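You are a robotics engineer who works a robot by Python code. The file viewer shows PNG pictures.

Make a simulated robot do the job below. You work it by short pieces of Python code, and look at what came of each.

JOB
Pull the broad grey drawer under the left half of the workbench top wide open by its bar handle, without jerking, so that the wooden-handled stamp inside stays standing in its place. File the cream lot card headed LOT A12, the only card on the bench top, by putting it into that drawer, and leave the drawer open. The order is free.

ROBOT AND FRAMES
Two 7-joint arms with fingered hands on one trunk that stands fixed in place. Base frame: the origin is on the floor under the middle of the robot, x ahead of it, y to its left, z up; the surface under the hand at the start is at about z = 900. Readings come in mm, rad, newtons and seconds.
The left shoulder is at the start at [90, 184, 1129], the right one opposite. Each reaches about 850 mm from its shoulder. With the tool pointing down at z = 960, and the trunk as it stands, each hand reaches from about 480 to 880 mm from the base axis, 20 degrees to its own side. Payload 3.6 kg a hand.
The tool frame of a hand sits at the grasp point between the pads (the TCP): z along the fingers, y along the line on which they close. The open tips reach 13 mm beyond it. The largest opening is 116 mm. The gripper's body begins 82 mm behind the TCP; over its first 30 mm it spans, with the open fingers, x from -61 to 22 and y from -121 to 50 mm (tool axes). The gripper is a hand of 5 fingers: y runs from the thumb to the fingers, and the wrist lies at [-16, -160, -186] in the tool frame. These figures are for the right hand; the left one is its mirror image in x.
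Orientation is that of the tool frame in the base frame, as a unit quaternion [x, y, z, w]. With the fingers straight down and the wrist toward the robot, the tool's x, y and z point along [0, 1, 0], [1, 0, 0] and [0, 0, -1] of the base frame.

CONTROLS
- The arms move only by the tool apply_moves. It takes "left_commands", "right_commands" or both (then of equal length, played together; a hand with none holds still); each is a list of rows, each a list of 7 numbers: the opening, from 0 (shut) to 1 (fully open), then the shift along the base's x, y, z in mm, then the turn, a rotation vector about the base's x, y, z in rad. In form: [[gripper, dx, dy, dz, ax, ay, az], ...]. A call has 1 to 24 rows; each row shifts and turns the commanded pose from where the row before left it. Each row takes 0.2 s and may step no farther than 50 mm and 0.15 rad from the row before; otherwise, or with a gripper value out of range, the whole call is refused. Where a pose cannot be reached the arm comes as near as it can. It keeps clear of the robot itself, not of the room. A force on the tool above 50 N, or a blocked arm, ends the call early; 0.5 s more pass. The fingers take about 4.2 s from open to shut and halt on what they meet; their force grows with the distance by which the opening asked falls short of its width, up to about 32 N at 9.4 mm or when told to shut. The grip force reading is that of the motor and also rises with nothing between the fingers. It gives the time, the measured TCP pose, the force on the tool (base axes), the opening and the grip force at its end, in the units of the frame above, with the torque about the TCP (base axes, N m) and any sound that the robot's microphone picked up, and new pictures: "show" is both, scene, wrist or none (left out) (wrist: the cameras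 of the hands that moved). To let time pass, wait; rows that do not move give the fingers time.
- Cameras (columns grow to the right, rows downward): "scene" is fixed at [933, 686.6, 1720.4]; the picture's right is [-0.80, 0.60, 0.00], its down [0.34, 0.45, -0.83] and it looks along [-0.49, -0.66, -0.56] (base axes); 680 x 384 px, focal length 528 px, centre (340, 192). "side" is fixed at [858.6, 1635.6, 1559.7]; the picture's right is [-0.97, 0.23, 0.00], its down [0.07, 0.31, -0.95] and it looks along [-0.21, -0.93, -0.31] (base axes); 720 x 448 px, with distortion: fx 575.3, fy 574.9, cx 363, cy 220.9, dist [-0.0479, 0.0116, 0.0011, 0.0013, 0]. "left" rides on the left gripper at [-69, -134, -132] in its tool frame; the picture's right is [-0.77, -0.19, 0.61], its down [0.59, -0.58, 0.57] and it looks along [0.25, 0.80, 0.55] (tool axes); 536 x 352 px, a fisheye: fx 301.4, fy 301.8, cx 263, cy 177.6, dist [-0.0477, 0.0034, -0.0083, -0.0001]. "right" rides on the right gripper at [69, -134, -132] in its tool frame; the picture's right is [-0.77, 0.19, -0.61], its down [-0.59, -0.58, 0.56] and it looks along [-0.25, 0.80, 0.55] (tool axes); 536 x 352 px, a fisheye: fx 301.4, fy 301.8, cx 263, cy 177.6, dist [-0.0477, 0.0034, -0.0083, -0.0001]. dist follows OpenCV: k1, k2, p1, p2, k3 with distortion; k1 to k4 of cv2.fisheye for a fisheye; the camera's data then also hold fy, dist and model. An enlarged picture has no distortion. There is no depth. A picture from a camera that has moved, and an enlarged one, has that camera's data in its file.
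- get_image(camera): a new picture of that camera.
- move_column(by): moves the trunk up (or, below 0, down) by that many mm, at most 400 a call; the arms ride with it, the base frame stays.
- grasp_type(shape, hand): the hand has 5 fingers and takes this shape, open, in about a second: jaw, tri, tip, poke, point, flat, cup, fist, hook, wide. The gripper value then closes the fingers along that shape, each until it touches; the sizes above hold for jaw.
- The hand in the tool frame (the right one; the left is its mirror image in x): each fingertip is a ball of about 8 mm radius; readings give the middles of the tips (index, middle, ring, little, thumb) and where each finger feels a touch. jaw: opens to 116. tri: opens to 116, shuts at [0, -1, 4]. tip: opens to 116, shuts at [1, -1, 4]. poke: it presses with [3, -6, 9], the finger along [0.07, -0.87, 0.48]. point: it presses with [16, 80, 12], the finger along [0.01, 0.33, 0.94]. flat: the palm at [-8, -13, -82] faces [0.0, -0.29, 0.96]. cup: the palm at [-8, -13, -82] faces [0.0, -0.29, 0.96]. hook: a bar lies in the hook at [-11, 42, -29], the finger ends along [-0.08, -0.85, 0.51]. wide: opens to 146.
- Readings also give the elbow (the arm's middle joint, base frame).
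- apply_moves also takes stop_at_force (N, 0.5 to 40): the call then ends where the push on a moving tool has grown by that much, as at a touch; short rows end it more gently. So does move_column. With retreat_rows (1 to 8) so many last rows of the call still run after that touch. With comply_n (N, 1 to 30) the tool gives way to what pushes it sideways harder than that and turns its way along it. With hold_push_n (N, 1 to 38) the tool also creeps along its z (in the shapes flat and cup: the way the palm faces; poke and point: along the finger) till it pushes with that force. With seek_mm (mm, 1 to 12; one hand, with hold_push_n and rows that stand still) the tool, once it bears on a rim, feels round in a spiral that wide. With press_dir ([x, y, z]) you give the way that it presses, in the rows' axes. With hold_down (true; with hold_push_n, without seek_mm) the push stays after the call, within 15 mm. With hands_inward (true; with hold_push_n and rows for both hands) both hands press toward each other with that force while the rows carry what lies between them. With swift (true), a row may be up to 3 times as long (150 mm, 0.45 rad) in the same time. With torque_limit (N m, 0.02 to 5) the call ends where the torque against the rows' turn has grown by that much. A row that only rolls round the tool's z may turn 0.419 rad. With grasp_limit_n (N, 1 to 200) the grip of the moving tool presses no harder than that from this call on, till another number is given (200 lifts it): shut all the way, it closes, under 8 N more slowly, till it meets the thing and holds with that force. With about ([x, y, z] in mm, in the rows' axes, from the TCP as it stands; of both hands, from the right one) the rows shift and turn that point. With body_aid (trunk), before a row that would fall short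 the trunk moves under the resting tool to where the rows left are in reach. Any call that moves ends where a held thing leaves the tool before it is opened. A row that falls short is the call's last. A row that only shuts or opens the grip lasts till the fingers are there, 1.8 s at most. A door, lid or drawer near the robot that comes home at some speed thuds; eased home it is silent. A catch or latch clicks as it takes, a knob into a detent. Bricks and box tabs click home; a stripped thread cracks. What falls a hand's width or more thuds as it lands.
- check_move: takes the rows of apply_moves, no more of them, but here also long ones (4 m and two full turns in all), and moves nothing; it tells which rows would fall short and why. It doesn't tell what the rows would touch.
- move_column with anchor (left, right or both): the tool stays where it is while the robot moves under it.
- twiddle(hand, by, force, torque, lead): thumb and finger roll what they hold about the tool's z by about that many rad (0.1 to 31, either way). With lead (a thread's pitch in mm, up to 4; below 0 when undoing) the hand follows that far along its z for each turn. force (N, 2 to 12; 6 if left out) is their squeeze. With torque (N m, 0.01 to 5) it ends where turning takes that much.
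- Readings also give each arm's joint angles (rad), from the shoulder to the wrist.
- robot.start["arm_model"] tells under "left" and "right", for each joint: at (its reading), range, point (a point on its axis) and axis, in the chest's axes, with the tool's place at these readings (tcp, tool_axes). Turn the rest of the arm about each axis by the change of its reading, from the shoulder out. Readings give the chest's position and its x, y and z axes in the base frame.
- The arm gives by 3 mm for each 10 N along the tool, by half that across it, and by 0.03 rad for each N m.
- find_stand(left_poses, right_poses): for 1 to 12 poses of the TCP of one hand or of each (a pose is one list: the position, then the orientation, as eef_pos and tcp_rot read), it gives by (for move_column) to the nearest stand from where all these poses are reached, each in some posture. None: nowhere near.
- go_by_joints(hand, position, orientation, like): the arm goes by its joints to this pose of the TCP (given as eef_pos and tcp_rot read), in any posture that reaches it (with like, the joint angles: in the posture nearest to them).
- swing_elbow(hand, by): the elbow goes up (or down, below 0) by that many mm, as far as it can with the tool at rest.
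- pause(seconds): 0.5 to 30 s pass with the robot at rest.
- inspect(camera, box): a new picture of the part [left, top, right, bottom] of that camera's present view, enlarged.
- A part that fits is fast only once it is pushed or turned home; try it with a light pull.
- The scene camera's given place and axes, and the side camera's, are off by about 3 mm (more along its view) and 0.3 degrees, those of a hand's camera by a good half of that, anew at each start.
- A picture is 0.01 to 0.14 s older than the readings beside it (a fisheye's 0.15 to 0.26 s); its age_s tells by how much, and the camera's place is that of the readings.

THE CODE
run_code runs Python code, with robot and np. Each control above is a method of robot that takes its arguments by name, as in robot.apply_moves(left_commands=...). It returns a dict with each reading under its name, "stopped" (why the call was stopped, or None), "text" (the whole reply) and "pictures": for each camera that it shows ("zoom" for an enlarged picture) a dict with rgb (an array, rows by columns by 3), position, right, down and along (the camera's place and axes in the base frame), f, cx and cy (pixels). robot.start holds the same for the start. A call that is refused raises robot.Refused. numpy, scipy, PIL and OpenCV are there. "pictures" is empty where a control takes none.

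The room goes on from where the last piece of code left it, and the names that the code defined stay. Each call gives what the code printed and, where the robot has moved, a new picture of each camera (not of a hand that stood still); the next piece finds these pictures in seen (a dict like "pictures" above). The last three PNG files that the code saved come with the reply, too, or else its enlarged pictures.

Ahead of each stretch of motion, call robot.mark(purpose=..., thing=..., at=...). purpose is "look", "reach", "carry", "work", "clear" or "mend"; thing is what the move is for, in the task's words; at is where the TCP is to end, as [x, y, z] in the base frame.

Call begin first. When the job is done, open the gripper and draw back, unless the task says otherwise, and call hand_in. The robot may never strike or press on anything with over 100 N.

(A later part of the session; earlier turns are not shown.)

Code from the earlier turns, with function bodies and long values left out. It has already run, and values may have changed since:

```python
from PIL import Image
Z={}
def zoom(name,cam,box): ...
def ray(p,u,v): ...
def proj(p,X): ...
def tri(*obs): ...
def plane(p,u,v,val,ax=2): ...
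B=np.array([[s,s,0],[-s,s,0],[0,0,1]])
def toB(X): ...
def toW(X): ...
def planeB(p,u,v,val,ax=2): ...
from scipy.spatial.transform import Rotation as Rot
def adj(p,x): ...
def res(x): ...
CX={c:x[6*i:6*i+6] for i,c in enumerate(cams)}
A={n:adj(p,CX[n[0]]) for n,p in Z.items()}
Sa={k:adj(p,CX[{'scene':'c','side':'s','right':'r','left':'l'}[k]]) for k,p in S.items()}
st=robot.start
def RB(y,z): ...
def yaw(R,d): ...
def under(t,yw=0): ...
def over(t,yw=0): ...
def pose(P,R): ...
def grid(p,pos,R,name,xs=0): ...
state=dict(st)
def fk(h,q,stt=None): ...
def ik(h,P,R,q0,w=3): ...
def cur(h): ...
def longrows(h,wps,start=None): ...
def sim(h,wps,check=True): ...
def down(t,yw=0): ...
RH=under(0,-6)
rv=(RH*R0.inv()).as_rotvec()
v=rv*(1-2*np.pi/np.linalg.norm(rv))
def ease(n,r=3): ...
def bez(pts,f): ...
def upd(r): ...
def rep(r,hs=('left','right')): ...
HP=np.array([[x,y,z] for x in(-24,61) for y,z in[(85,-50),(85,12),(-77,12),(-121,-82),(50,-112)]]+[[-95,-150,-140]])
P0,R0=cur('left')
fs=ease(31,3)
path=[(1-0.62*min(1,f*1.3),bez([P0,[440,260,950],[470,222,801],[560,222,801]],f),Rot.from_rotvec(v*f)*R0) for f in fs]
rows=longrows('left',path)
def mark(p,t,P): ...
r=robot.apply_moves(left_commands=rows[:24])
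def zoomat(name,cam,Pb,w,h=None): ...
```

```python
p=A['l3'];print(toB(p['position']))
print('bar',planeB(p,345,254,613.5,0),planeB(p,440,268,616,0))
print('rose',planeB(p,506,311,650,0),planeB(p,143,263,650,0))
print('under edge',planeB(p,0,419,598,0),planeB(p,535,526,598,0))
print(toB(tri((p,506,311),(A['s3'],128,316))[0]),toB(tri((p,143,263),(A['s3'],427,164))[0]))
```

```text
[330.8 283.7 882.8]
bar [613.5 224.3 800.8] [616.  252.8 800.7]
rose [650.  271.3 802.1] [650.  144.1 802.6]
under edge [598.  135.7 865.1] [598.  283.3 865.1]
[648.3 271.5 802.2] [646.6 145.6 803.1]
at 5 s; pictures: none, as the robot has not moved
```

```python
def slerp(Ra,Rb,f): return Rot.from_rotvec((Rb*Ra.inv()).as_rotvec()*min(1,max(0,f)))*Ra
cmd={'left':(path[23][1],path[23][2]),'right':(B.T@np.array(st['right_eef_pos']),Rot.from_quat(st['right_tcp_rot']))}
def go(left=None,right=None,check=False,**kw):
    args={}
    for h,w in(('left',left),('right',right)):
        if w: args[h+'_commands']=longrows(h,w,cmd[h])
    if check:
        for k,rw in args.items():print(k,len(rw),max(np.linalg.norm(r[1:4]) for r in rw),max(np.linalg.norm(r[4:]) for r in rw))
        print(robot.check_move(**args)['text']);return
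    r=robot.apply_moves(**args,**kw);hs=[k[:-9] for k in args];rep(r,hs)
    for h,w in(('left',left),('right',right)):
        if w: cmd[h]=(np.array(w[-1][1],float),w[-1][2]) if not r['stopped'] else cur(h)
    ex=[l for l in r['text'].split('\n') if not l.startswith(('left_','right_','time_s','chest','trunk travel'))];print(ex)
    return r
w=[(.38,P,R) for g,P,R in path[24:28]]+[(.38,[555,221,801.5],path[28][2]),(.38,[568,220,801],path[29][2]),(.38,[581,220,801],RH)]+[(.38,[a,220,801],RH) for a in(592,601,608,612,613.5)]
r=go(left=w)
zoomat('l4','left',[613.5,220,801],130);zoomat('s9','side',[600,220,810],70,44)
```

```text
t 9.4 stopped None
left [612.8 220.3 800.1] y [  -0.1   -0.1 -100. ] z [ 99.4 -10.6  -0. ] F [-0.3  0.4  0.9] gap 46.2 grip 0.1 q [1.611, 0.176, -1.623, 1.251, 0.922, -0.634, -2.227] elb [ 194.7  356.  1065.3]
["left joints allow a turn about the tool's z of: [1.047, -0.524]"]
l4 [203, 171, 333, 301] expected at [268. 253.]
s9 [284, 229, 354, 273] expected at [339. 219.]
at 9 s; pictures: scene, left, side, l4.png, s9.png
```

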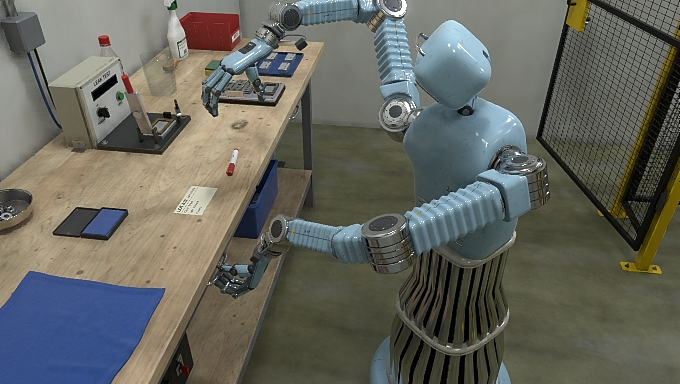

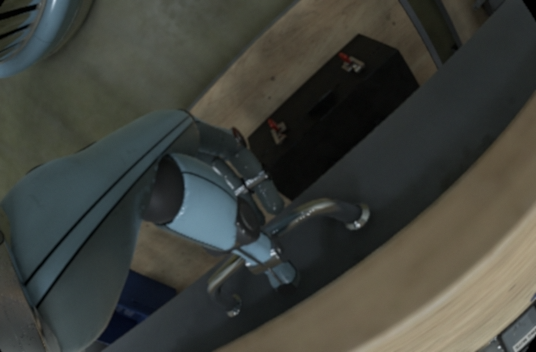

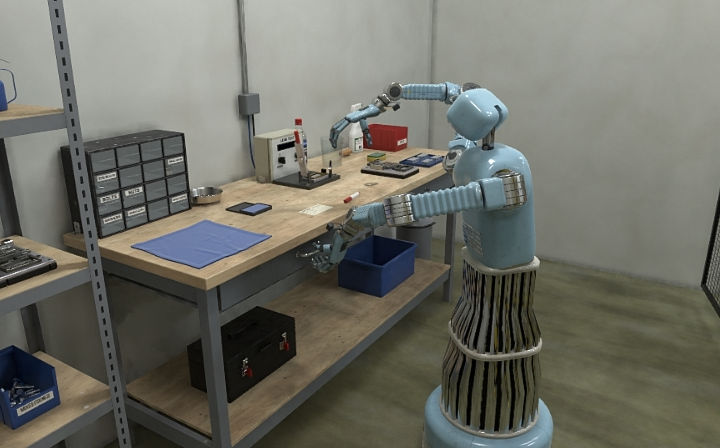

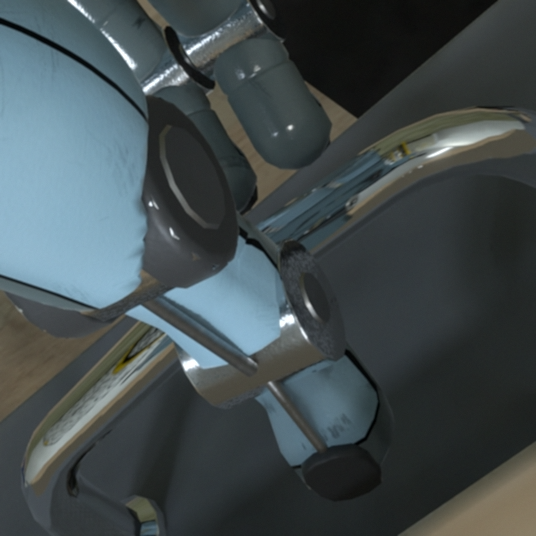

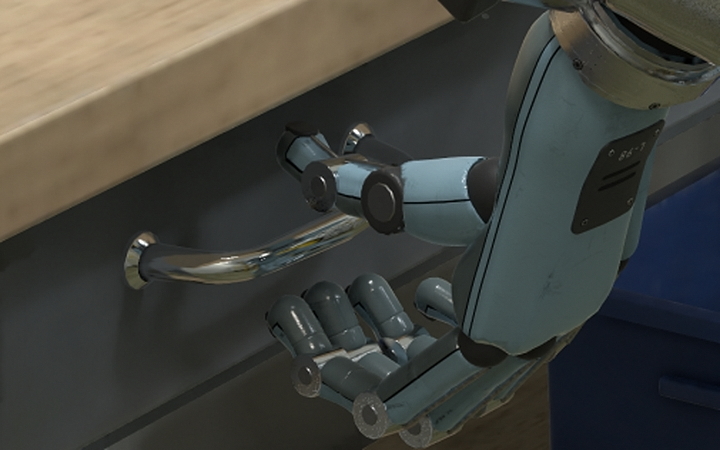

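```python
r=go(left=[(0,[613.5,220,801],RH)]);print(r['text'])
zoomat('l4','left',[613.5,220,801],130);zoomat('s9','side',[600,220,810],70,44)
```

```text
t 11.9 stopped None
left [617.  221.4 798.2] y [  -0.4   -0.3 -100. ] z [ 99.4 -10.6  -0.4] F [ 3.3 -0.8 -1.2] gap 7.2 grip 31.9 q [1.611, 0.169, -1.625, 1.239, 0.93, -0.632, -2.236] elb [ 192.1  357.8 1064.3]
["left joints allow a turn about the tool's z of: [1.047, -0.524]"]
time_s: 11.9
left_eef_pos: [592.8, -279.7, 798.2]
left_tcp_rot: [-0.237, 0.668, -0.666, 0.234]
left_ft_force: [1.7, -2.9, -1.2]
left_mean force: [0.69, -0.49, -0.43]
left_moment: [0.15, -0.02, -0.05]
left_finger_gap: 7.2
left_grip_force: 31.9
left_shape: jaw
left_fingertips: [[-8.8, 9.3, 5.0], [9.8, 9.7, 5.0], [26.5, 10.5, -0.9], [42.9, 4.9, -16.9], [-0.5, -11.2, 2.1]]
left_touch: [[-8.5, 5.4, 1.4], [9.5, 4.9, 2.0], [27.0, 5.1, 0.1], -, [0.4, -6.1, 0.9]]
left_joint angles: [1.611, 0.169, -1.625, 1.239, 0.93, -0.632, -2.236]
left_elbow: [388.8, 117.2, 1064.3]
right_eef_pos: [415.1, -431.9, 1155.5]
right_tcp_rot: [0.707, 0.707, -0.001, 0.0]
right_ft_force: [0.3, 0.2, 0.3]
right_mean force: [-0.07, -0.06, 0.11]
right_moment: [-0.01, 0.0, 0.02]
right_finger_gap: 115.9
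right_grip_force: 0.0
right_shape: jaw
right_fingertips: [[9.1, 66.6, 4.4], [-10.2, 66.1, 5.3], [-27.9, 65.8, 0.1], [-43.8, 65.4, -19.3], [-0.6, -66.9, 4.4]]
right_joint angles: [1.028, 2.56, -0.817, 1.953, -0.723, 0.768, 3.009]
right_elbow: [-26.6, -402.2, 1313.9]
left joints allow a turn about the tool's z of: [1.047, -0.524]
trunk travel left (down, up): [-302.0, 461.0]
chest position: [49.8, -0.9, 1109.6]
chest axes: [[0.9872, -0.0003, -0.1594], [0.0005, 1.0, 0.001], [0.1594, -0.0011, 0.9872]]
l4 [200, 171, 330, 301] expected at [270. 253.]
s9 [284, 229, 354, 273] expected at [339. 219.]
at 12 s; pictures: scene, left, side, l4.png, s9.png
```

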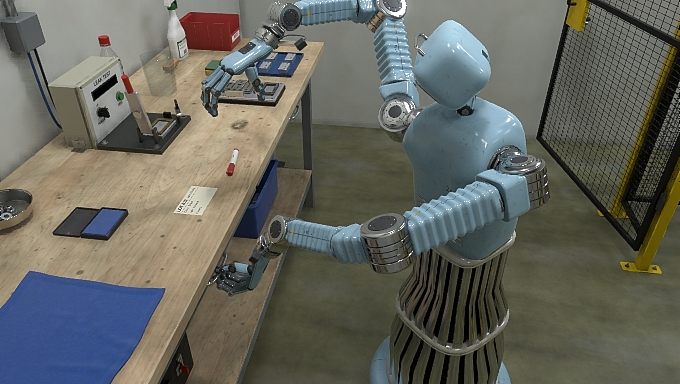

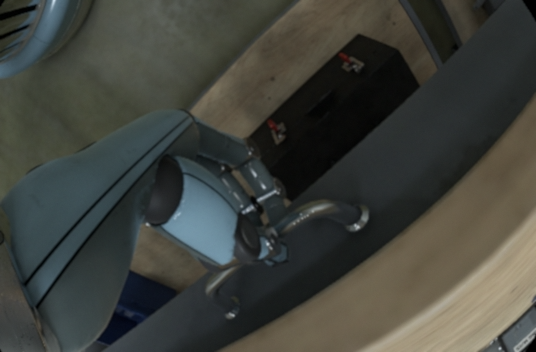

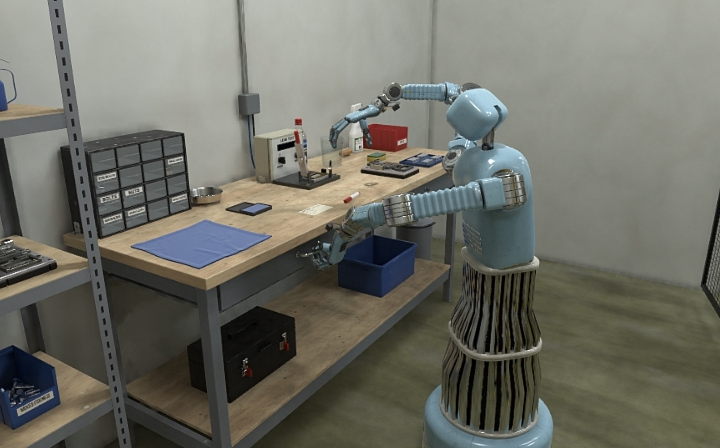

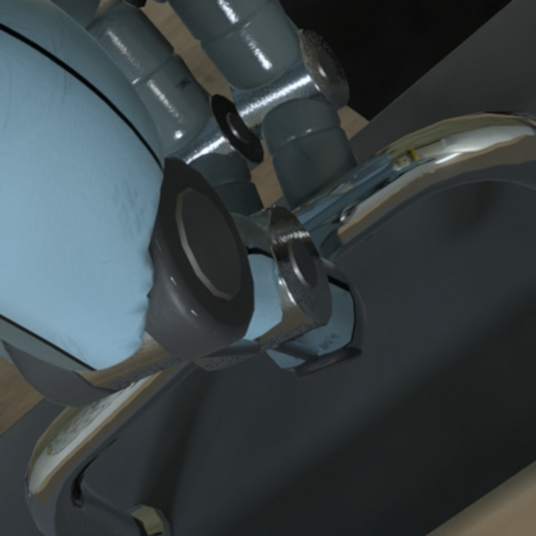

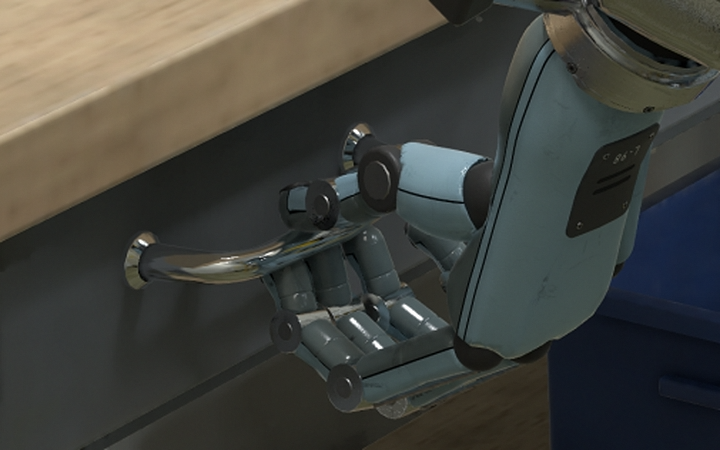

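```python
steps=np.array([.7,1.3,2,2.7,3.4,4,4.5]+[10]*15+[4,2.])
w=[(0,[613.5-d,220,801],RH) for d in np.cumsum(steps)]
go(left=w,check=True)
print(robot.check_move(left_commands=longrows('left',[(0,[a,220,801],RH) for a in(450,380,340,320,300,280,260)],cmd['left']))['text'])
mark('work','broad grey drawer, pulled open by its bar handle',[305,220,801])
r=go(left=w,stop_at_force=30);print(r['left_touch'],r['left_moment'],r['chest position'])
zoomat('c5','scene',[560,200,780],330,200)
```

```text
left_commands 24 10.0 0.0
every row is in reach
left fingertips at the last pose, as now bent (base frame): [[476.0, -152.0, 791.0], [461.0, -164.0, 790.0], [444.0, -170.0, 791.0], [421.0, -168.0, 795.0], [467.0, -155.0, 811.0]]
left hand would fall short: row 6, 7 (row 6: joint 4 at its end (1 is at the shoulder); short by 19.0 mm and 0.0 rad; the last pose is in reach with the trunk moved by 50.0 mm; with body_aid the robot looks for a place from which the rows are in reach)
left fingertips at the last pose, as now bent (base frame): [[350.0, -26.0, 791.0], [335.0, -38.0, 790.0], [318.0, -44.0, 791.0], [295.0, -42.0, 795.0], [341.0, -29.0, 811.0]]
t 20.2 stopped None
left [440.3 220.1 798.1] y [  -0.7   -0.1 -100. ] z [ 99.4 -10.6  -0.7] F [ 5.2 -2.3 -4. ] gap 7.1 grip 31.7 q [1.452, 0.564, -1.637, 2.053, 0.464, -0.96, -1.845] elb [  99.2  446.5 1050.9]
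["left joints allow a turn about the tool's z of: [1.396, -0.698]"]
[[-8.2, 4.2, 1.5], [10.2, 4.3, 2.9], [28.1, 5.2, 0.0], None, [0.6, -5.7, 0.8]] [0.03, -0.07, -0.06] [49.8, -0.7, 1109.6]
c5 [79, 177, 409, 377] expected at [338. 190.]
at 20 s; pictures: scene, left, side, c5.png
```

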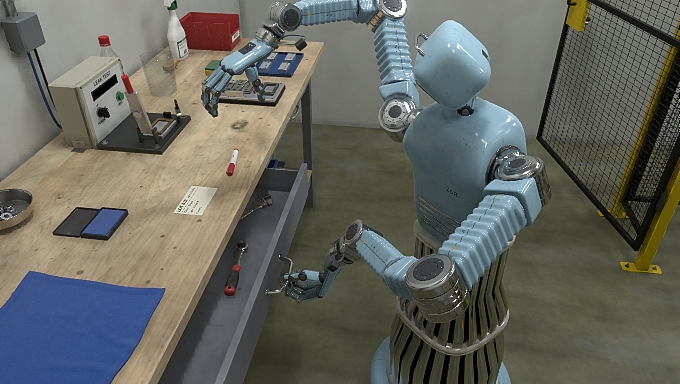

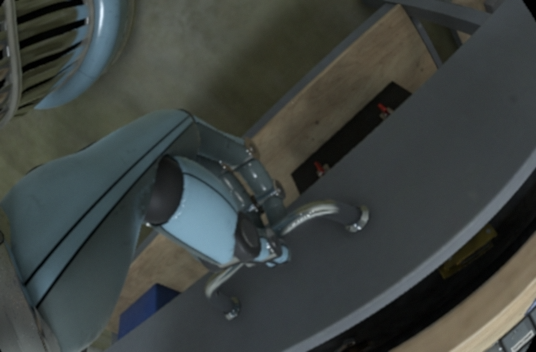

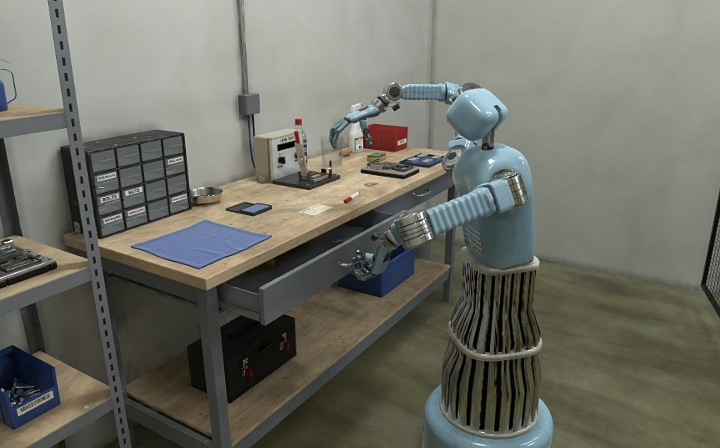

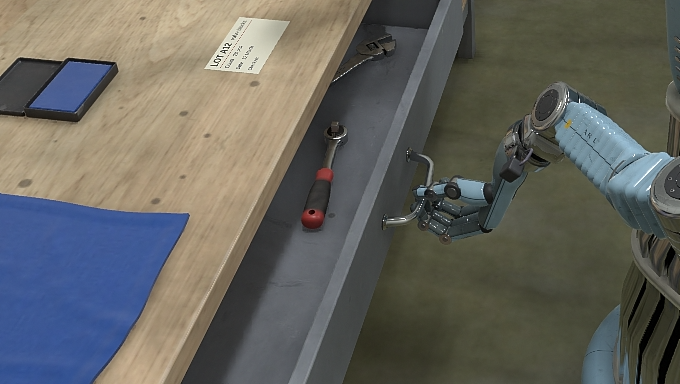

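```python
a0=cmd['left'][0][0]
steps=np.array([1,2,3,4]+[8]*15+[4,3,1.5])
w=[(0,[a0-d,220,801],RH) for d in np.cumsum(steps)];print(w[-1][1])
r=go(left=w,stop_at_force=9);print(r['left_touch'],r['left_moment'],r['chest position'])
zoomat('c5','scene',[520,200,780],360,230)
zoomat('s10','side',[520,200,780],260,160)
p=robot.get_image(camera='right')['pictures']['right'];Image.fromarray(p['rgb']).save('rr.png')
```

```text
[np.float64(300.4), 220, 801]
t 26.9 stopped None
left [301.2 221.  797.4] y [  -0.4   -0.1 -100. ] z [ 99.4 -10.8  -0.4] F [ 4.1  0.8 -4.6] gap 8.2 grip 32.1 q [1.494, 0.752, -1.955, 2.503, 0.091, -1.141, -1.513] elb [  49.6  481.3 1072.5]
["left joints allow a turn about the tool's z of: [0.698, -5.76]"]
[[-8.5, 3.6, 1.3], [9.5, 3.7, 1.7], [27.1, 4.1, -0.3], None, [-0.1, -6.6, 0.7]] [0.0, -0.06, -0.08] [48.8, -1.1, 1109.0]
c5 [79, 164, 439, 384] expected at [339. 198.]
s10 [210, 182, 470, 342] expected at [357. 221.]
at 27 s; pictures: scene, left, side, c5.png, s10.png, rr.png
```

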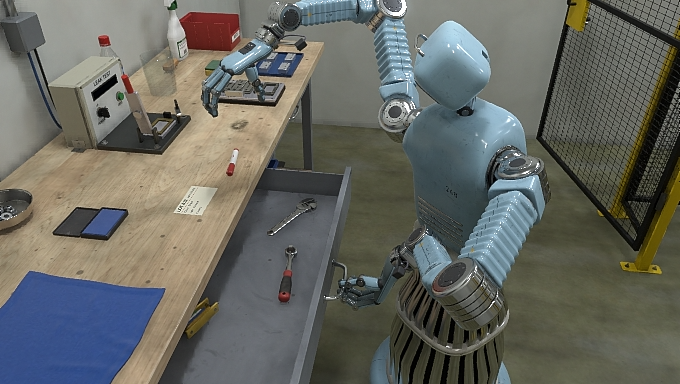

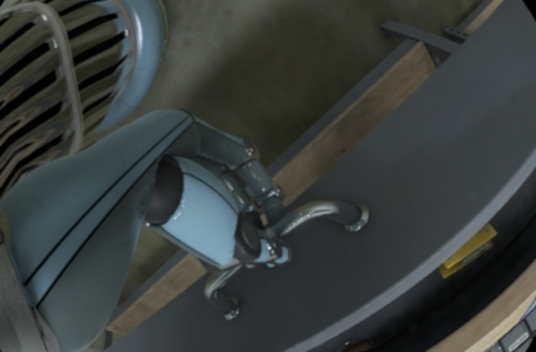

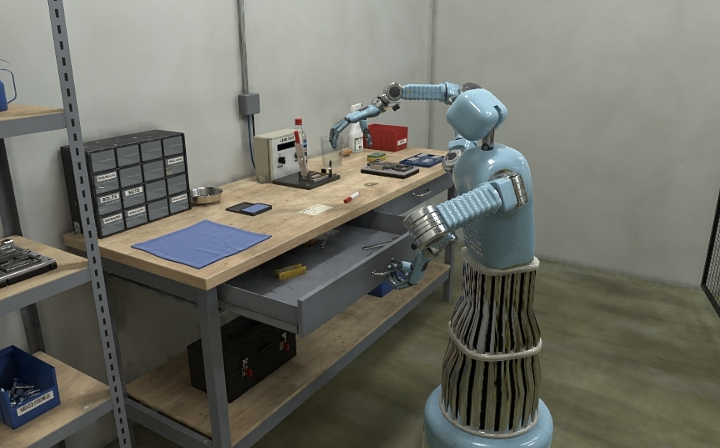

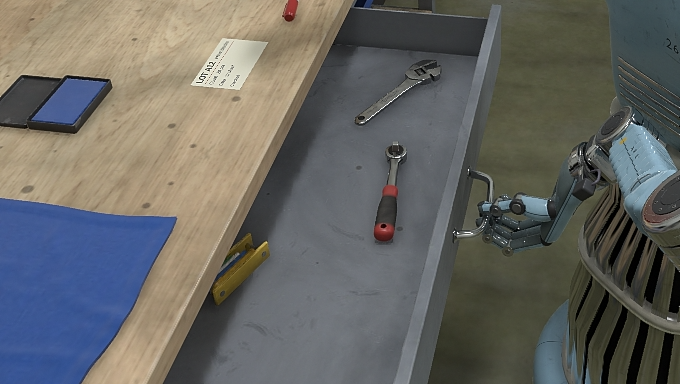

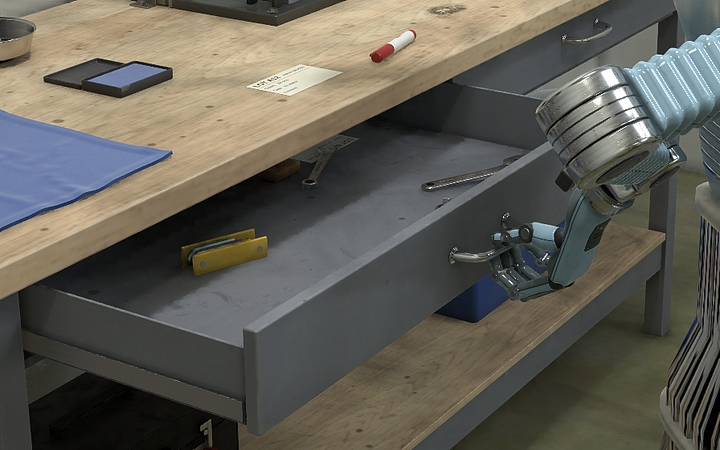

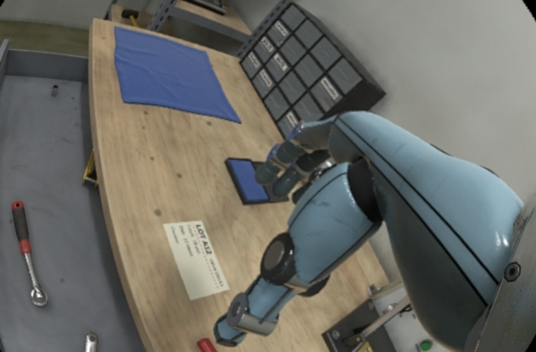

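```python
p=A['s10']
print(planeB(p,280,178,755),planeB(p,358,139,755),planeB(p,248,331,337,0),planeB(p,258,435,337,0))
zoomat('s11','side',[760,100,770],80,50)
zoomat('l5','left',[760,130,800],120,80)
for e in (270,240,210,180,150,120): print(e,robot.find_stand(left_poses=[pose([a,220,801],RH) for a in (300,e)])['by'])
```

```text
[739.2  73.8 755. ] [ 738.6 -123.4  755. ] [337.  659.4 865. ] [337.  649.8 745.1]
s11 [264, 219, 344, 269] expected at [345. 212.]
l5 [336, 307, 456, 352] expected at [235. 309.]
270 100.0
240 100.0
210 100.0
180 100.0
150 100.0
120 100.0
at 27 s; pictures: scene, side, s11.png, l5.png
```

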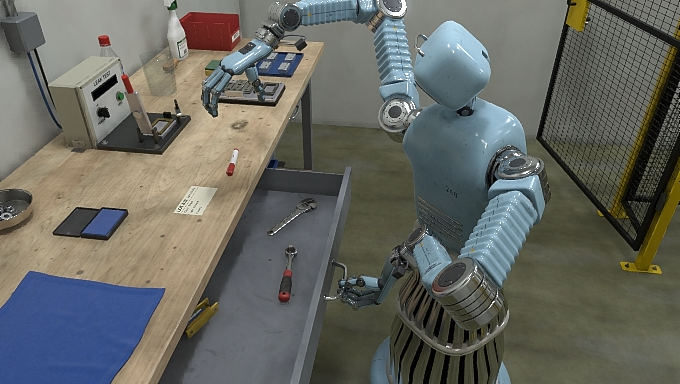

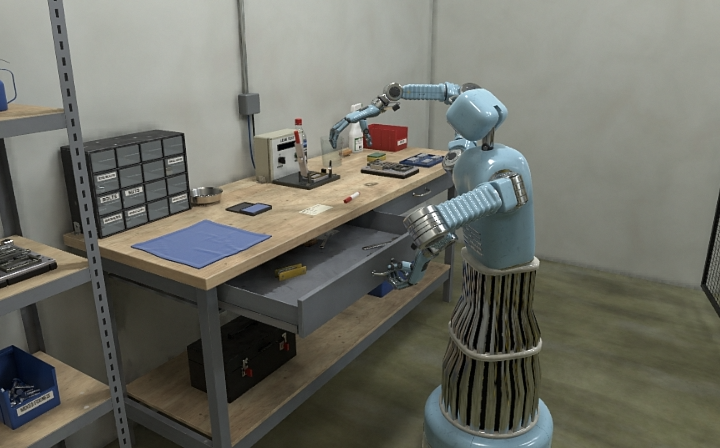

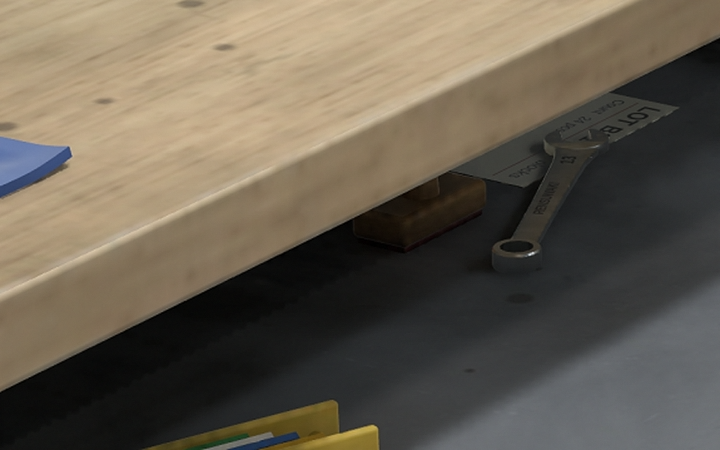

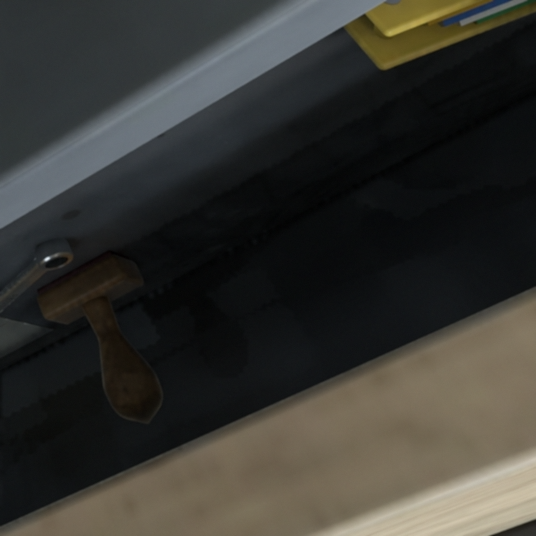

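```python
p=A['l5']
X,e=tri((p,54,260),(A['s11'],516,246));print('spanner ring',toB(X),e)
X,e=tri((p,110,251),(A['s11'],404,251));print('stamp corner',toB(X),e)
print('back wall',planeB(p,0,368,755),planeB(p,255,240,755))
print('stamp top',planeB(p,145,423,755,0))
for u,v_ in[(400,300),(393,345),(414,222),(412,180)]:
    o,d=ray(Sa['scene'],u,v_);t=-(o[:2]@d[:2])/(d[:2]@d[:2]);print('trunk outline',toB(o+t*d))
print(robot.check_move(right_commands=[[1,0,0,-50,0,0,0]]*2)['text'])
print(robot.check_move(left_commands=[[0,0,0,-100,0,0,0]]+longrows('left',[(0,[a,220,801],RH) for a in(270,240,220,200,180,160,140)],cmd['left']))['text'])
```

```text
spanner ring [692.3  67.5 758.2] [0.7, 0.7]
stamp corner [741.3  83.3 751.6] [1.3, 1.3]
back wall [832.7 -70.7 755. ] [840.5 141.3 755. ]
stamp top [755.   52.7 828.9]
trunk outline [155.1  -2.5 545.7]
trunk outline [164.3  -1.3 339.2]
trunk outline [136.8  -4.4 844.6]
trunk outline [152.6  -2.8 979.9]
every row is in reach
right fingertips at the last pose, as now bent (base frame): [[481.0, -422.0, 1052.0], [481.0, -441.0, 1052.0], [481.0, -459.0, 1057.0], [481.0, -475.0, 1077.0], [348.0, -431.0, 1053.0]]
every row is in reach
left fingertips at the last pose, as now bent (base frame): [[263.0, 61.0, 692.0], [248.0, 49.0, 692.0], [232.0, 42.0, 692.0], [210.0, 44.0, 695.0], [256.0, 55.0, 712.0]]
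at 27 s; pictures: scene, side
```

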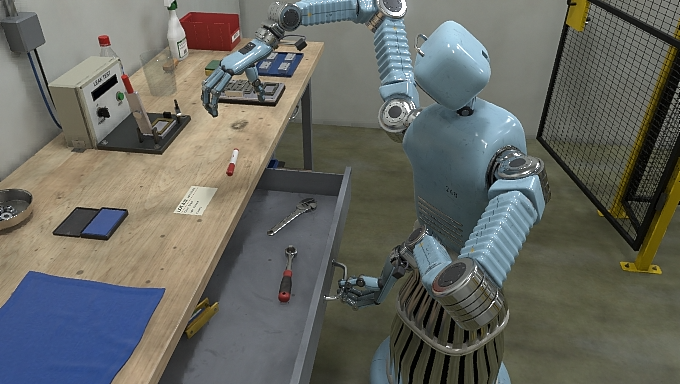

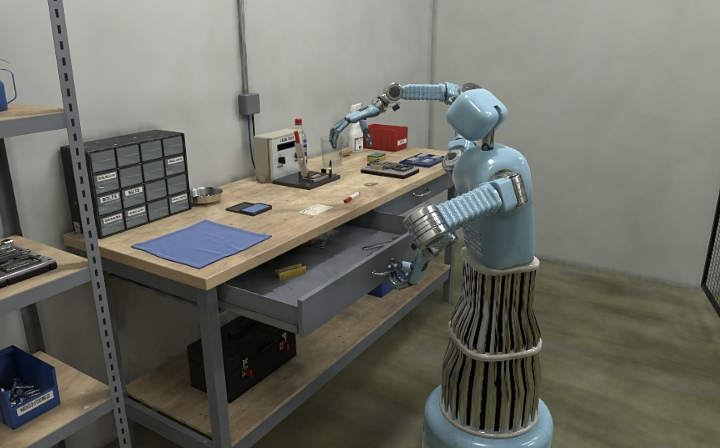

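```python
mark('work','broad grey drawer, pulled wide open by its bar handle',[200,220,801])
r=robot.move_column(by=100,anchor='both');rep(r);print(r['text'])
print(robot.check_move(left_commands=longrows('left',[(0,[a,220,801],RH) for a in(270,240,220,200,180,160,140)],cmd['left']))['text'])
zoomat('l5','left',[760,130,800],120,80)
```

```text
t 29.0 stopped None
left [300.9 221.  797.4] y [  -0.3   -0.  -100. ] z [ 99.4 -10.6  -0.3] F [ 4.1 -0.3 -4.8] gap 8.2 grip 32.1 q [1.243, 0.649, -2.042, 2.168, -0.113, -0.948, -1.477] elb [  28.8  451.8 1117.8]
right [ 598.8   -9.4 1155.3] y [70.7 70.7 -0.1] z [   0.    -0.2 -100. ] F [-0.4 -0.8  0.3] gap 115.9 grip 0.1 q [0.74, 2.478, -0.901, 2.103, -0.805, 0.394, 3.018] elb [ 275.8 -304.6 1421.2]
time_s: 29.0
left_eef_pos: [369.0, -56.5, 797.4]
left_tcp_rot: [-0.236, 0.668, -0.666, 0.235]
left_ft_force: [2.7, -3.1, -4.8]
left_moment: [0.02, -0.05, -0.04]
left_finger_gap: 8.2
left_grip_force: 32.1
left_shape: jaw
left_fingertips: [[-9.3, 7.9, 3.6], [9.6, 7.9, 2.9], [27.4, 9.4, -1.0], [42.9, 4.9, -16.9], [0.7, -12.1, 2.5]]
left_touch: [[-8.6, 3.8, 0.3], [10.1, 3.9, 1.3], [26.6, 3.8, 0.1], -, [-0.1, -7.6, 0.3]]
left_joint angles: [1.243, 0.649, -2.042, 2.168, -0.113, -0.948, -1.477]
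left_elbow: [339.8, 299.1, 1117.8]
right_eef_pos: [416.8, -430.1, 1155.3]
right_tcp_rot: [0.707, 0.707, -0.001, 0.0]
right_ft_force: [-0.9, -0.3, 0.3]
right_moment: [0.01, -0.01, -0.02]
right_finger_gap: 115.9
right_grip_force: 0.1
right_shape: jaw
right_fingertips: [[9.1, 66.6, 4.4], [-10.2, 66.1, 5.3], [-27.9, 65.8, 0.1], [-43.8, 65.4, -19.3], [-0.6, -66.9, 4.4]]
right_joint angles: [0.74, 2.478, -0.901, 2.103, -0.805, 0.394, 3.018]
right_elbow: [-20.3, -410.4, 1421.2]
trunk travel left (down, up): [-402.0, 361.0]
chest position: [25.6, -0.1, 1208.0]
chest axes: [[0.9969, 0.0, -0.0789], [0.0, 1.0, 0.0006], [0.0789, -0.0006, 0.9969]]
every row is in reach
left fingertips at the last pose, as now bent (base frame): [[263.0, 61.0, 792.0], [248.0, 49.0, 792.0], [232.0, 41.0, 792.0], [210.0, 44.0, 795.0], [256.0, 55.0, 812.0]]
l5 [336, 307, 456, 352] expected at [235. 309.]
at 29 s; pictures: scene, left, side, l5.png
```

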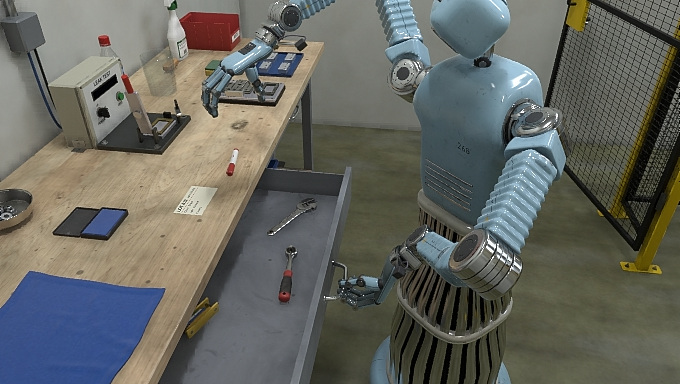

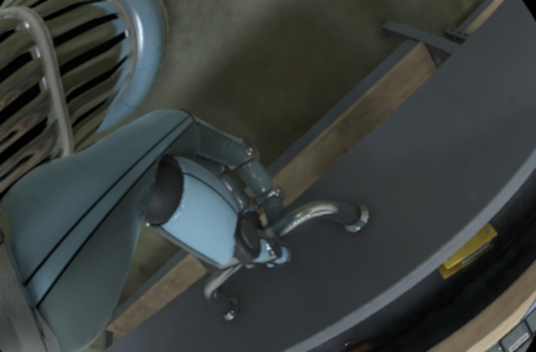

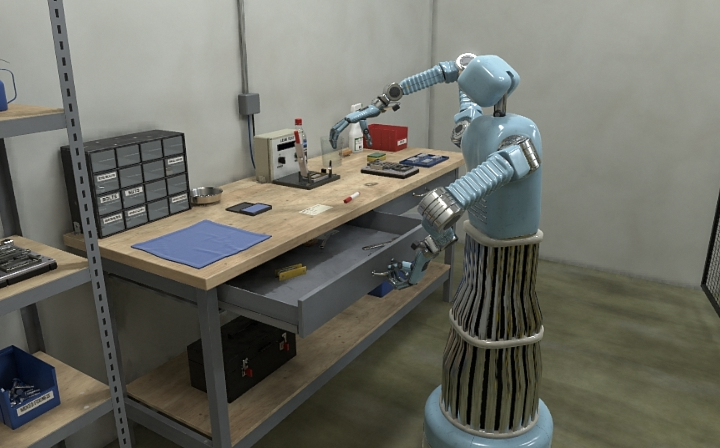

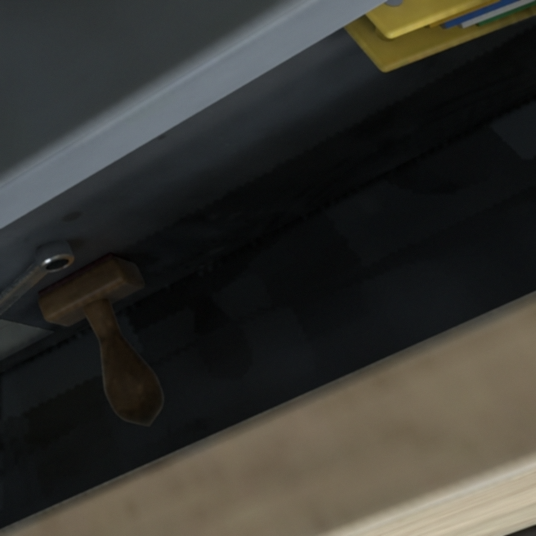

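```python
a0=cmd['left'][0][0]
steps=np.array([1,2,3,4]+[5]*19+[3])
w=[(0,[a0-d,220,801],RH) for d in np.cumsum(steps)];print(w[-1][1])
r=go(left=w,stop_at_force=8);print(r['left_touch'],r['left_moment'],r['chest position'])
P=cur('left')[0]
zoomat('l5','left',[P[0]+460,130,800],120,80)
zoomat('c5','scene',[450,150,780],360,230)
zoomat('s10','side',[450,200,780],280,175)
```

```text
[np.float64(192.39999999999998), 220, 801]
t 34.2 stopped None
left [192.5 221.  796.8] y [  -0.6    0.1 -100. ] z [ 99.4 -11.2  -0.6] F [ 4.5  0.2 -6.5] gap 9.0 grip 32.5 q [1.082, 0.855, -2.185, 2.377, -0.415, -1.054, -1.496] elb [ -55.2  467.6 1100.9]
["left joints allow a turn about the tool's z of: [0.349, -3.491]"]
[[-8.0, 4.1, 1.9], [9.1, 3.5, 1.9], [27.0, 3.8, -1.2], None, [-0.6, -6.2, 0.2]] [0.03, -0.13, -0.06] [25.6, 0.2, 1207.9]
l5 [335, 308, 455, 352] expected at [236. 312.]
c5 [110, 153, 470, 383] expected at [339. 190.]
s10 [217, 179, 497, 354] expected at [356. 220.]
at 34 s; pictures: scene, left, side, l5.png, c5.png, s10.png
```

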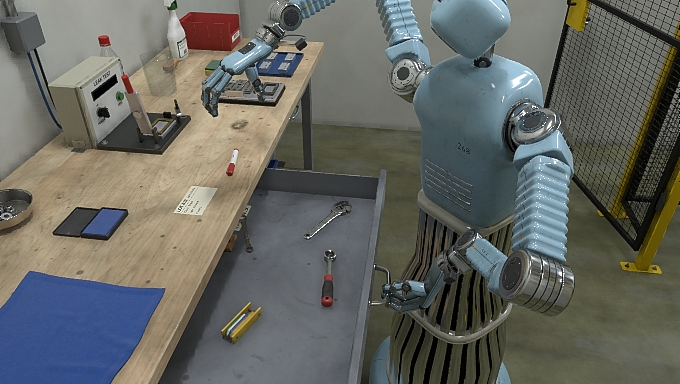

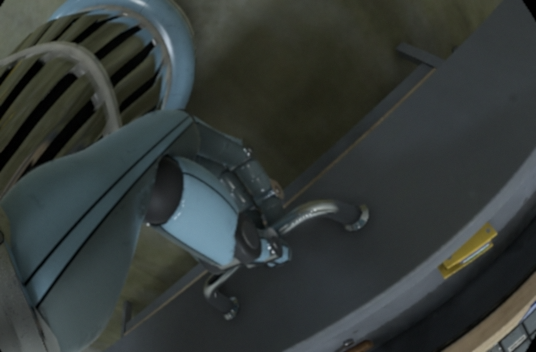

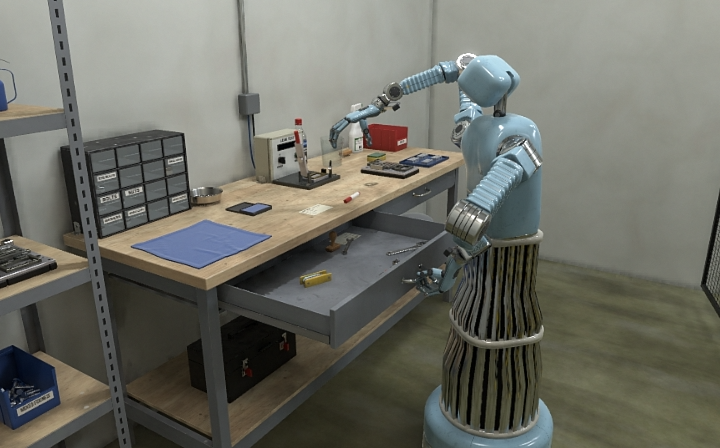

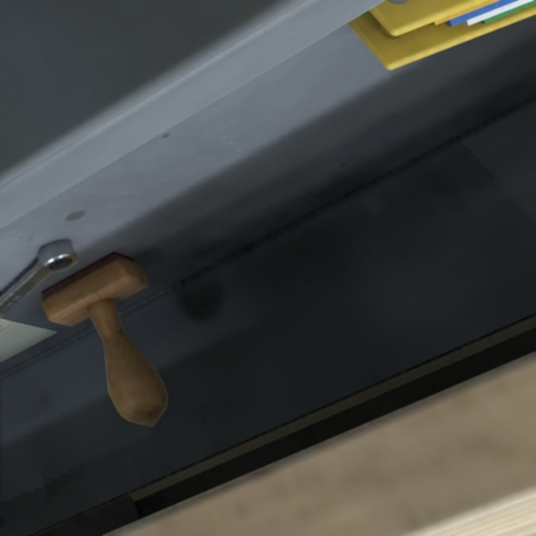

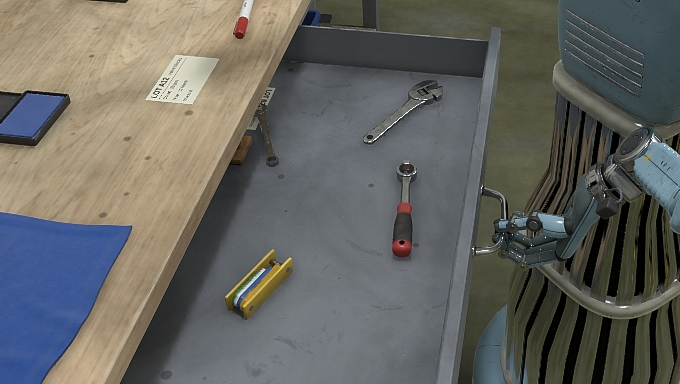

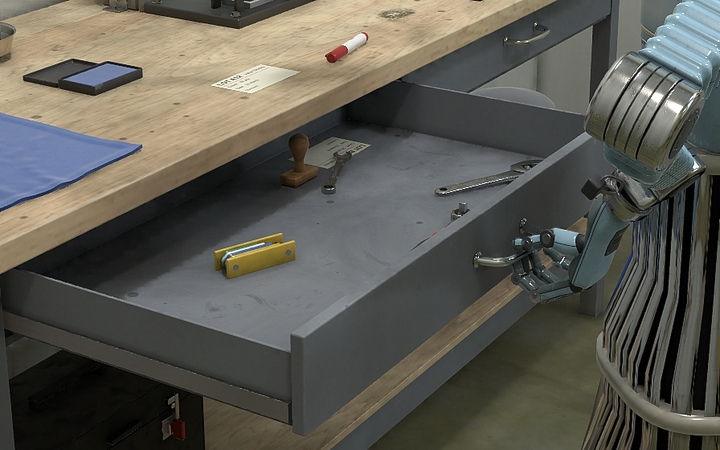

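```python
a0=cmd['left'][0][0]
steps=np.array([1,2,3,4,4,4,3,2,1])
w=[(0,[a0-d,220,801],RH) for d in np.cumsum(steps)];print(w[-1][1])
mark('work','broad grey drawer, pulled wide open by its bar handle',w[-1][1])
r=go(left=w,stop_at_force=7);print(r['left_touch'],r['left_moment'],r['chest position'])
P=cur('left')[0]
zoomat('l5','left',[P[0]+460,130,800],120,80)
zoomat('c5','scene',[450,150,780],360,230)
zoomat('s10','side',[450,200,780],280,175)
```

```text
[np.float64(168.39999999999998), 220, 801]
t 36.3 stopped None
left [169.5 220.7 797.9] y [  -0.6    0.1 -100. ] z [ 99.4 -10.9  -0.6] F [ 4.2  0.8 -8.2] gap 8.8 grip 32.1 q [1.042, 0.906, -2.224, 2.405, -0.497, -1.058, -1.499] elb [ -76.6  466.8 1099.8]
["left joints allow a turn about the tool's z of: [0.175, -3.491]"]
[[-8.2, 3.9, 0.9], [9.2, 4.0, 0.6], [27.2, 4.5, -1.7], None, [0.3, -5.9, 0.2]] [0.04, -0.05, -0.04] [25.6, 0.2, 1207.8]
l5 [337, 308, 457, 352] expected at [234. 310.]
c5 [110, 153, 470, 383] expected at [339. 190.]
s10 [217, 179, 497, 354] expected at [356. 220.]
at 36 s; pictures: scene, left, side, l5.png, c5.png, s10.png
```

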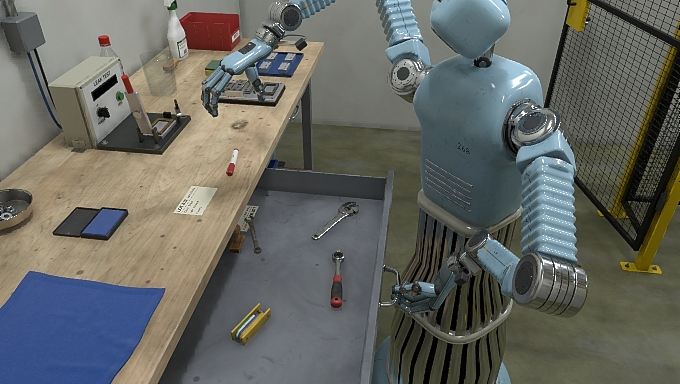

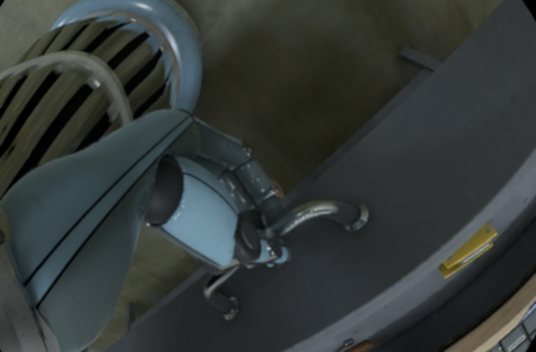

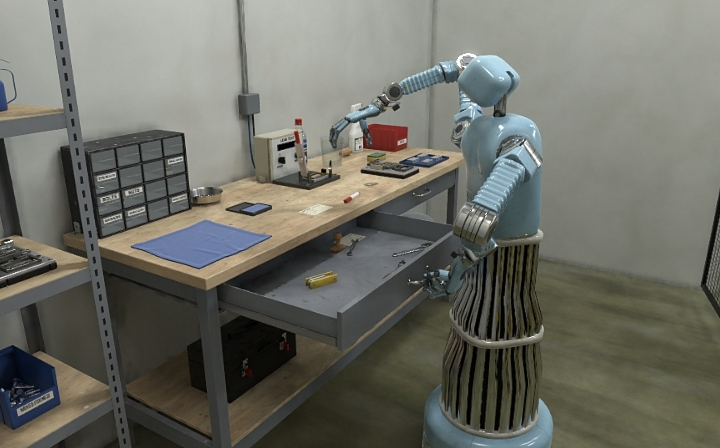

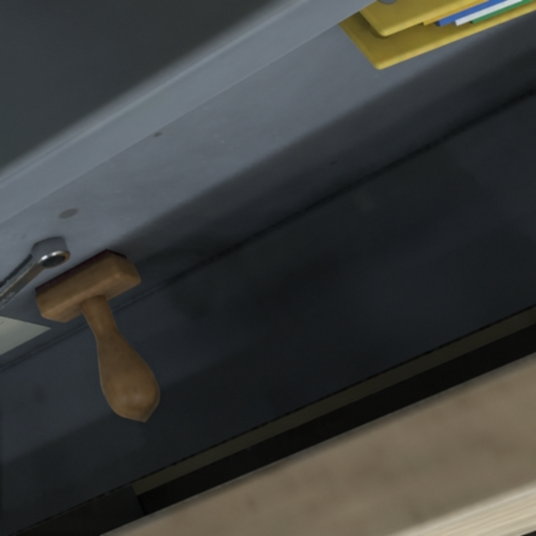

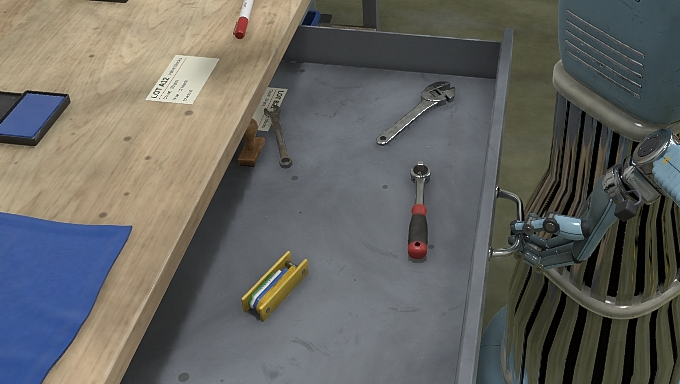

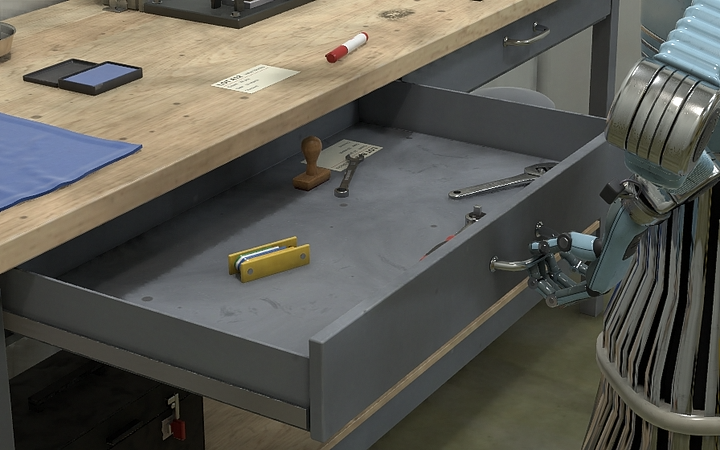

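```python
c5,s10=A['c5'],A['s10']
for nm,a_,b_ in[('spot',(294,178),(344,205)),('spot2',(183,377),(148,299)),('wrench end',(382,140),(455,194)),('ring',(286,162),(342,192))]:
    X,e=tri((c5,*a_),(s10,*b_));print(nm,toB(X),e)
print('ratchet',planeB(c5,420,172,760),planeB(c5,417,252,762))
print('hex',[planeB(c5,u,v_,765) for u,v_ in[(288,254),(308,263),(262,318),(242,303)]])
print('stamp',planeB(c5,253,166,752),planeB(c5,265,144,752))
RS=down(8,45);offS=B.T@RS.apply([-0.5,66.3,4.9]);print(offS)
RP=under(0,-8)
Pl=cmd['left'][0]
wl=[(.38,Pl+[-4,1,0],RH),(.38,Pl+[-13,4,0],RH),(.38,Pl+[-23,9,2],RH),(.38,Pl+[-30,15,12],RH)]
n=20
for f in ease(n+1,3)[1:]:
    t=-32*np.sin(np.pi*min(1,f*1.0)**0.75)
    wl.append((.38-.08*f,bez([Pl+[-30,15,12],[130,260,990],[230,240,975],[470,190,935]],f),under(t,-6-2*f)))
Pr,Rr=cmd['right']
wr=[(1,bez([Pr,np.array([730,57,1080])-offS,np.array([730,57,925])-offS],f),slerp(Rr,RS,f*1.3)) for f in ease(24,5)]
HP2=np.array([[x,y,z] for x in(-24,61) for y,z in[(62,-42),(55,-5),(38,12),(-38,12),(30,-100)]])
for g,P,R in wl:
    pts=P+(B.T@R.apply(HP2).T).T
    # clearance to bar (a=167,z=801) and to the drawer front
    d1=np.hypot(pts[:,0]-167.5,pts[:,2]-801).min()-6
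    d2=np.hypot(np.maximum(0,np.maximum(205-pts[:,0],pts[:,0]-225)),np.maximum(0,pts[:,2]-865)).min()
    print(P.round(),round(d1),round(d2))
sim('left',wl[::3],False)
go(left=wl,right=wr,check=True)
```

```text
spot [539.5  95.5 746.6] [1.1, 1.1]
spot2 [580.3 486.8 745.9] [1.6, 1.6]
wrench end [412.4 -10.7 755.2] [0.0, 0.0]
ring [561.2  66.3 752.9] [0.4, 0.4]
ratchet [334.7  67.3 760. ] [312.9 244.8 762. ]
hex [array([498.2, 278.6, 765. ]), array([464.9, 291.5, 765. ]), array([501.6, 396.8, 765. ]), array([536.4, 375.9, 765. ])]
stamp [613.3  83.5 752. ] [610.1  25.2 752. ]
[ 46.29627837  45.58917159 -14.07949013]
[164. 221. 801.] 32 26
[155. 224. 801.] 32 35
[145. 229. 803.] 31 45
[138. 235. 813.] 24 52
[138. 239. 839.] 16 47
[139. 241. 863.] 28 50
[143. 244. 883.] 44 59
[148. 245. 901.] 59 61
[155. 246. 916.] 72 57
[164. 246. 929.] 83 54
[175. 245. 939.] 90 51
[188. 244. 947.] 96 50
[203. 242. 953.] 102 50
[220. 239. 957.] 106 49
[239. 236. 960.] 111 48
[260. 232. 961.] 117 48
[284. 228. 960.] 121 53
[309. 223. 958.] 129 51
[337. 217. 955.] 143 63
[367. 211. 951.] 161 83
[399. 205. 947.] 171 91
[433. 198. 941.] 189 112
[457. 193. 937.] 206 132
[470. 190. 935.] 215 143
[164. 221. 801.] [ 1.04  0.92 -2.23  2.43 -0.52 -1.07 -1.5 ] 0.0 [ -81.6  471.1 1100.6] [-22.5 224.4 961.2]
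[138. 235. 813.] [ 1.04  1.04 -2.29  2.48 -0.61 -1.02 -1.5 ] 0.0 [-112.8  477.9 1122.5] [-48.5 238.4 973.2]
[143. 244. 883.] [ 2.05  0.66 -2.57  2.51  0.22 -0.5  -1.18] 47.7 [  77.4  418.7 1348.6] [  83.8  281.2 1093.9]
[164. 246. 929.] [ 2.47  0.43 -2.57  2.51  0.55 -0.19 -1.09] 29.7 [ 107.9  302.1 1448. ] [ 128.5  252.9 1163.5]
[203. 242. 953.] [ 2.61  0.37 -2.55  2.51  0.22 -0.14 -0.67] 8.8 [ 101.4  260.  1474.3] [ 138.1  238.7 1188. ]
[260. 232. 961.] [ 2.58  0.37 -2.47  2.45  0.22 -0.23 -0.64] 0.0 [ 107.3  264.2 1467.8] [ 159.3  228.8 1185.2]
[337. 217. 955.] [ 2.46  0.32 -2.38  2.29  0.2  -0.36 -0.62] 0.0 [ 134.   277.1 1435.8] [ 199.6  219.4 1159.8]
[433. 198. 941.] [ 2.28  0.21 -2.31  2.03  0.14 -0.49 -0.61] 0.0 [ 171.5  284.6 1378.5] [ 258.   205.6 1113.8]
left_commands 24 35.598270752623165 0.1890044756084719
right_commands 24 14.38218339938928 0.009168110082739458
left hand would fall short: row 5, 6, 7, 8, 9, 10, 11, 12, 13, 14, 15, 16, 17, 18, 19, 20, 21 (row 5: joint 3, 4 at its end (1 is at the shoulder); short by 19.0 mm and 0.122 rad; another posture of the arm reaches the last pose; with body_aid the robot looks for a place from which the rows are in reach)
left fingertips at the last pose, as now bent (base frame): [[475.0, -195.0, 926.0], [461.0, -205.0, 926.0], [444.0, -212.0, 925.0], [422.0, -210.0, 928.0], [468.0, -199.0, 946.0]]
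right fingertips at the last pose, as now bent (base frame): [[556.0, -466.0, 925.0], [556.0, -485.0, 925.0], [556.0, -503.0, 930.0], [559.0, -519.0, 950.0], [424.0, -475.0, 945.0]]
at 36 s; pictures: scene, side
```

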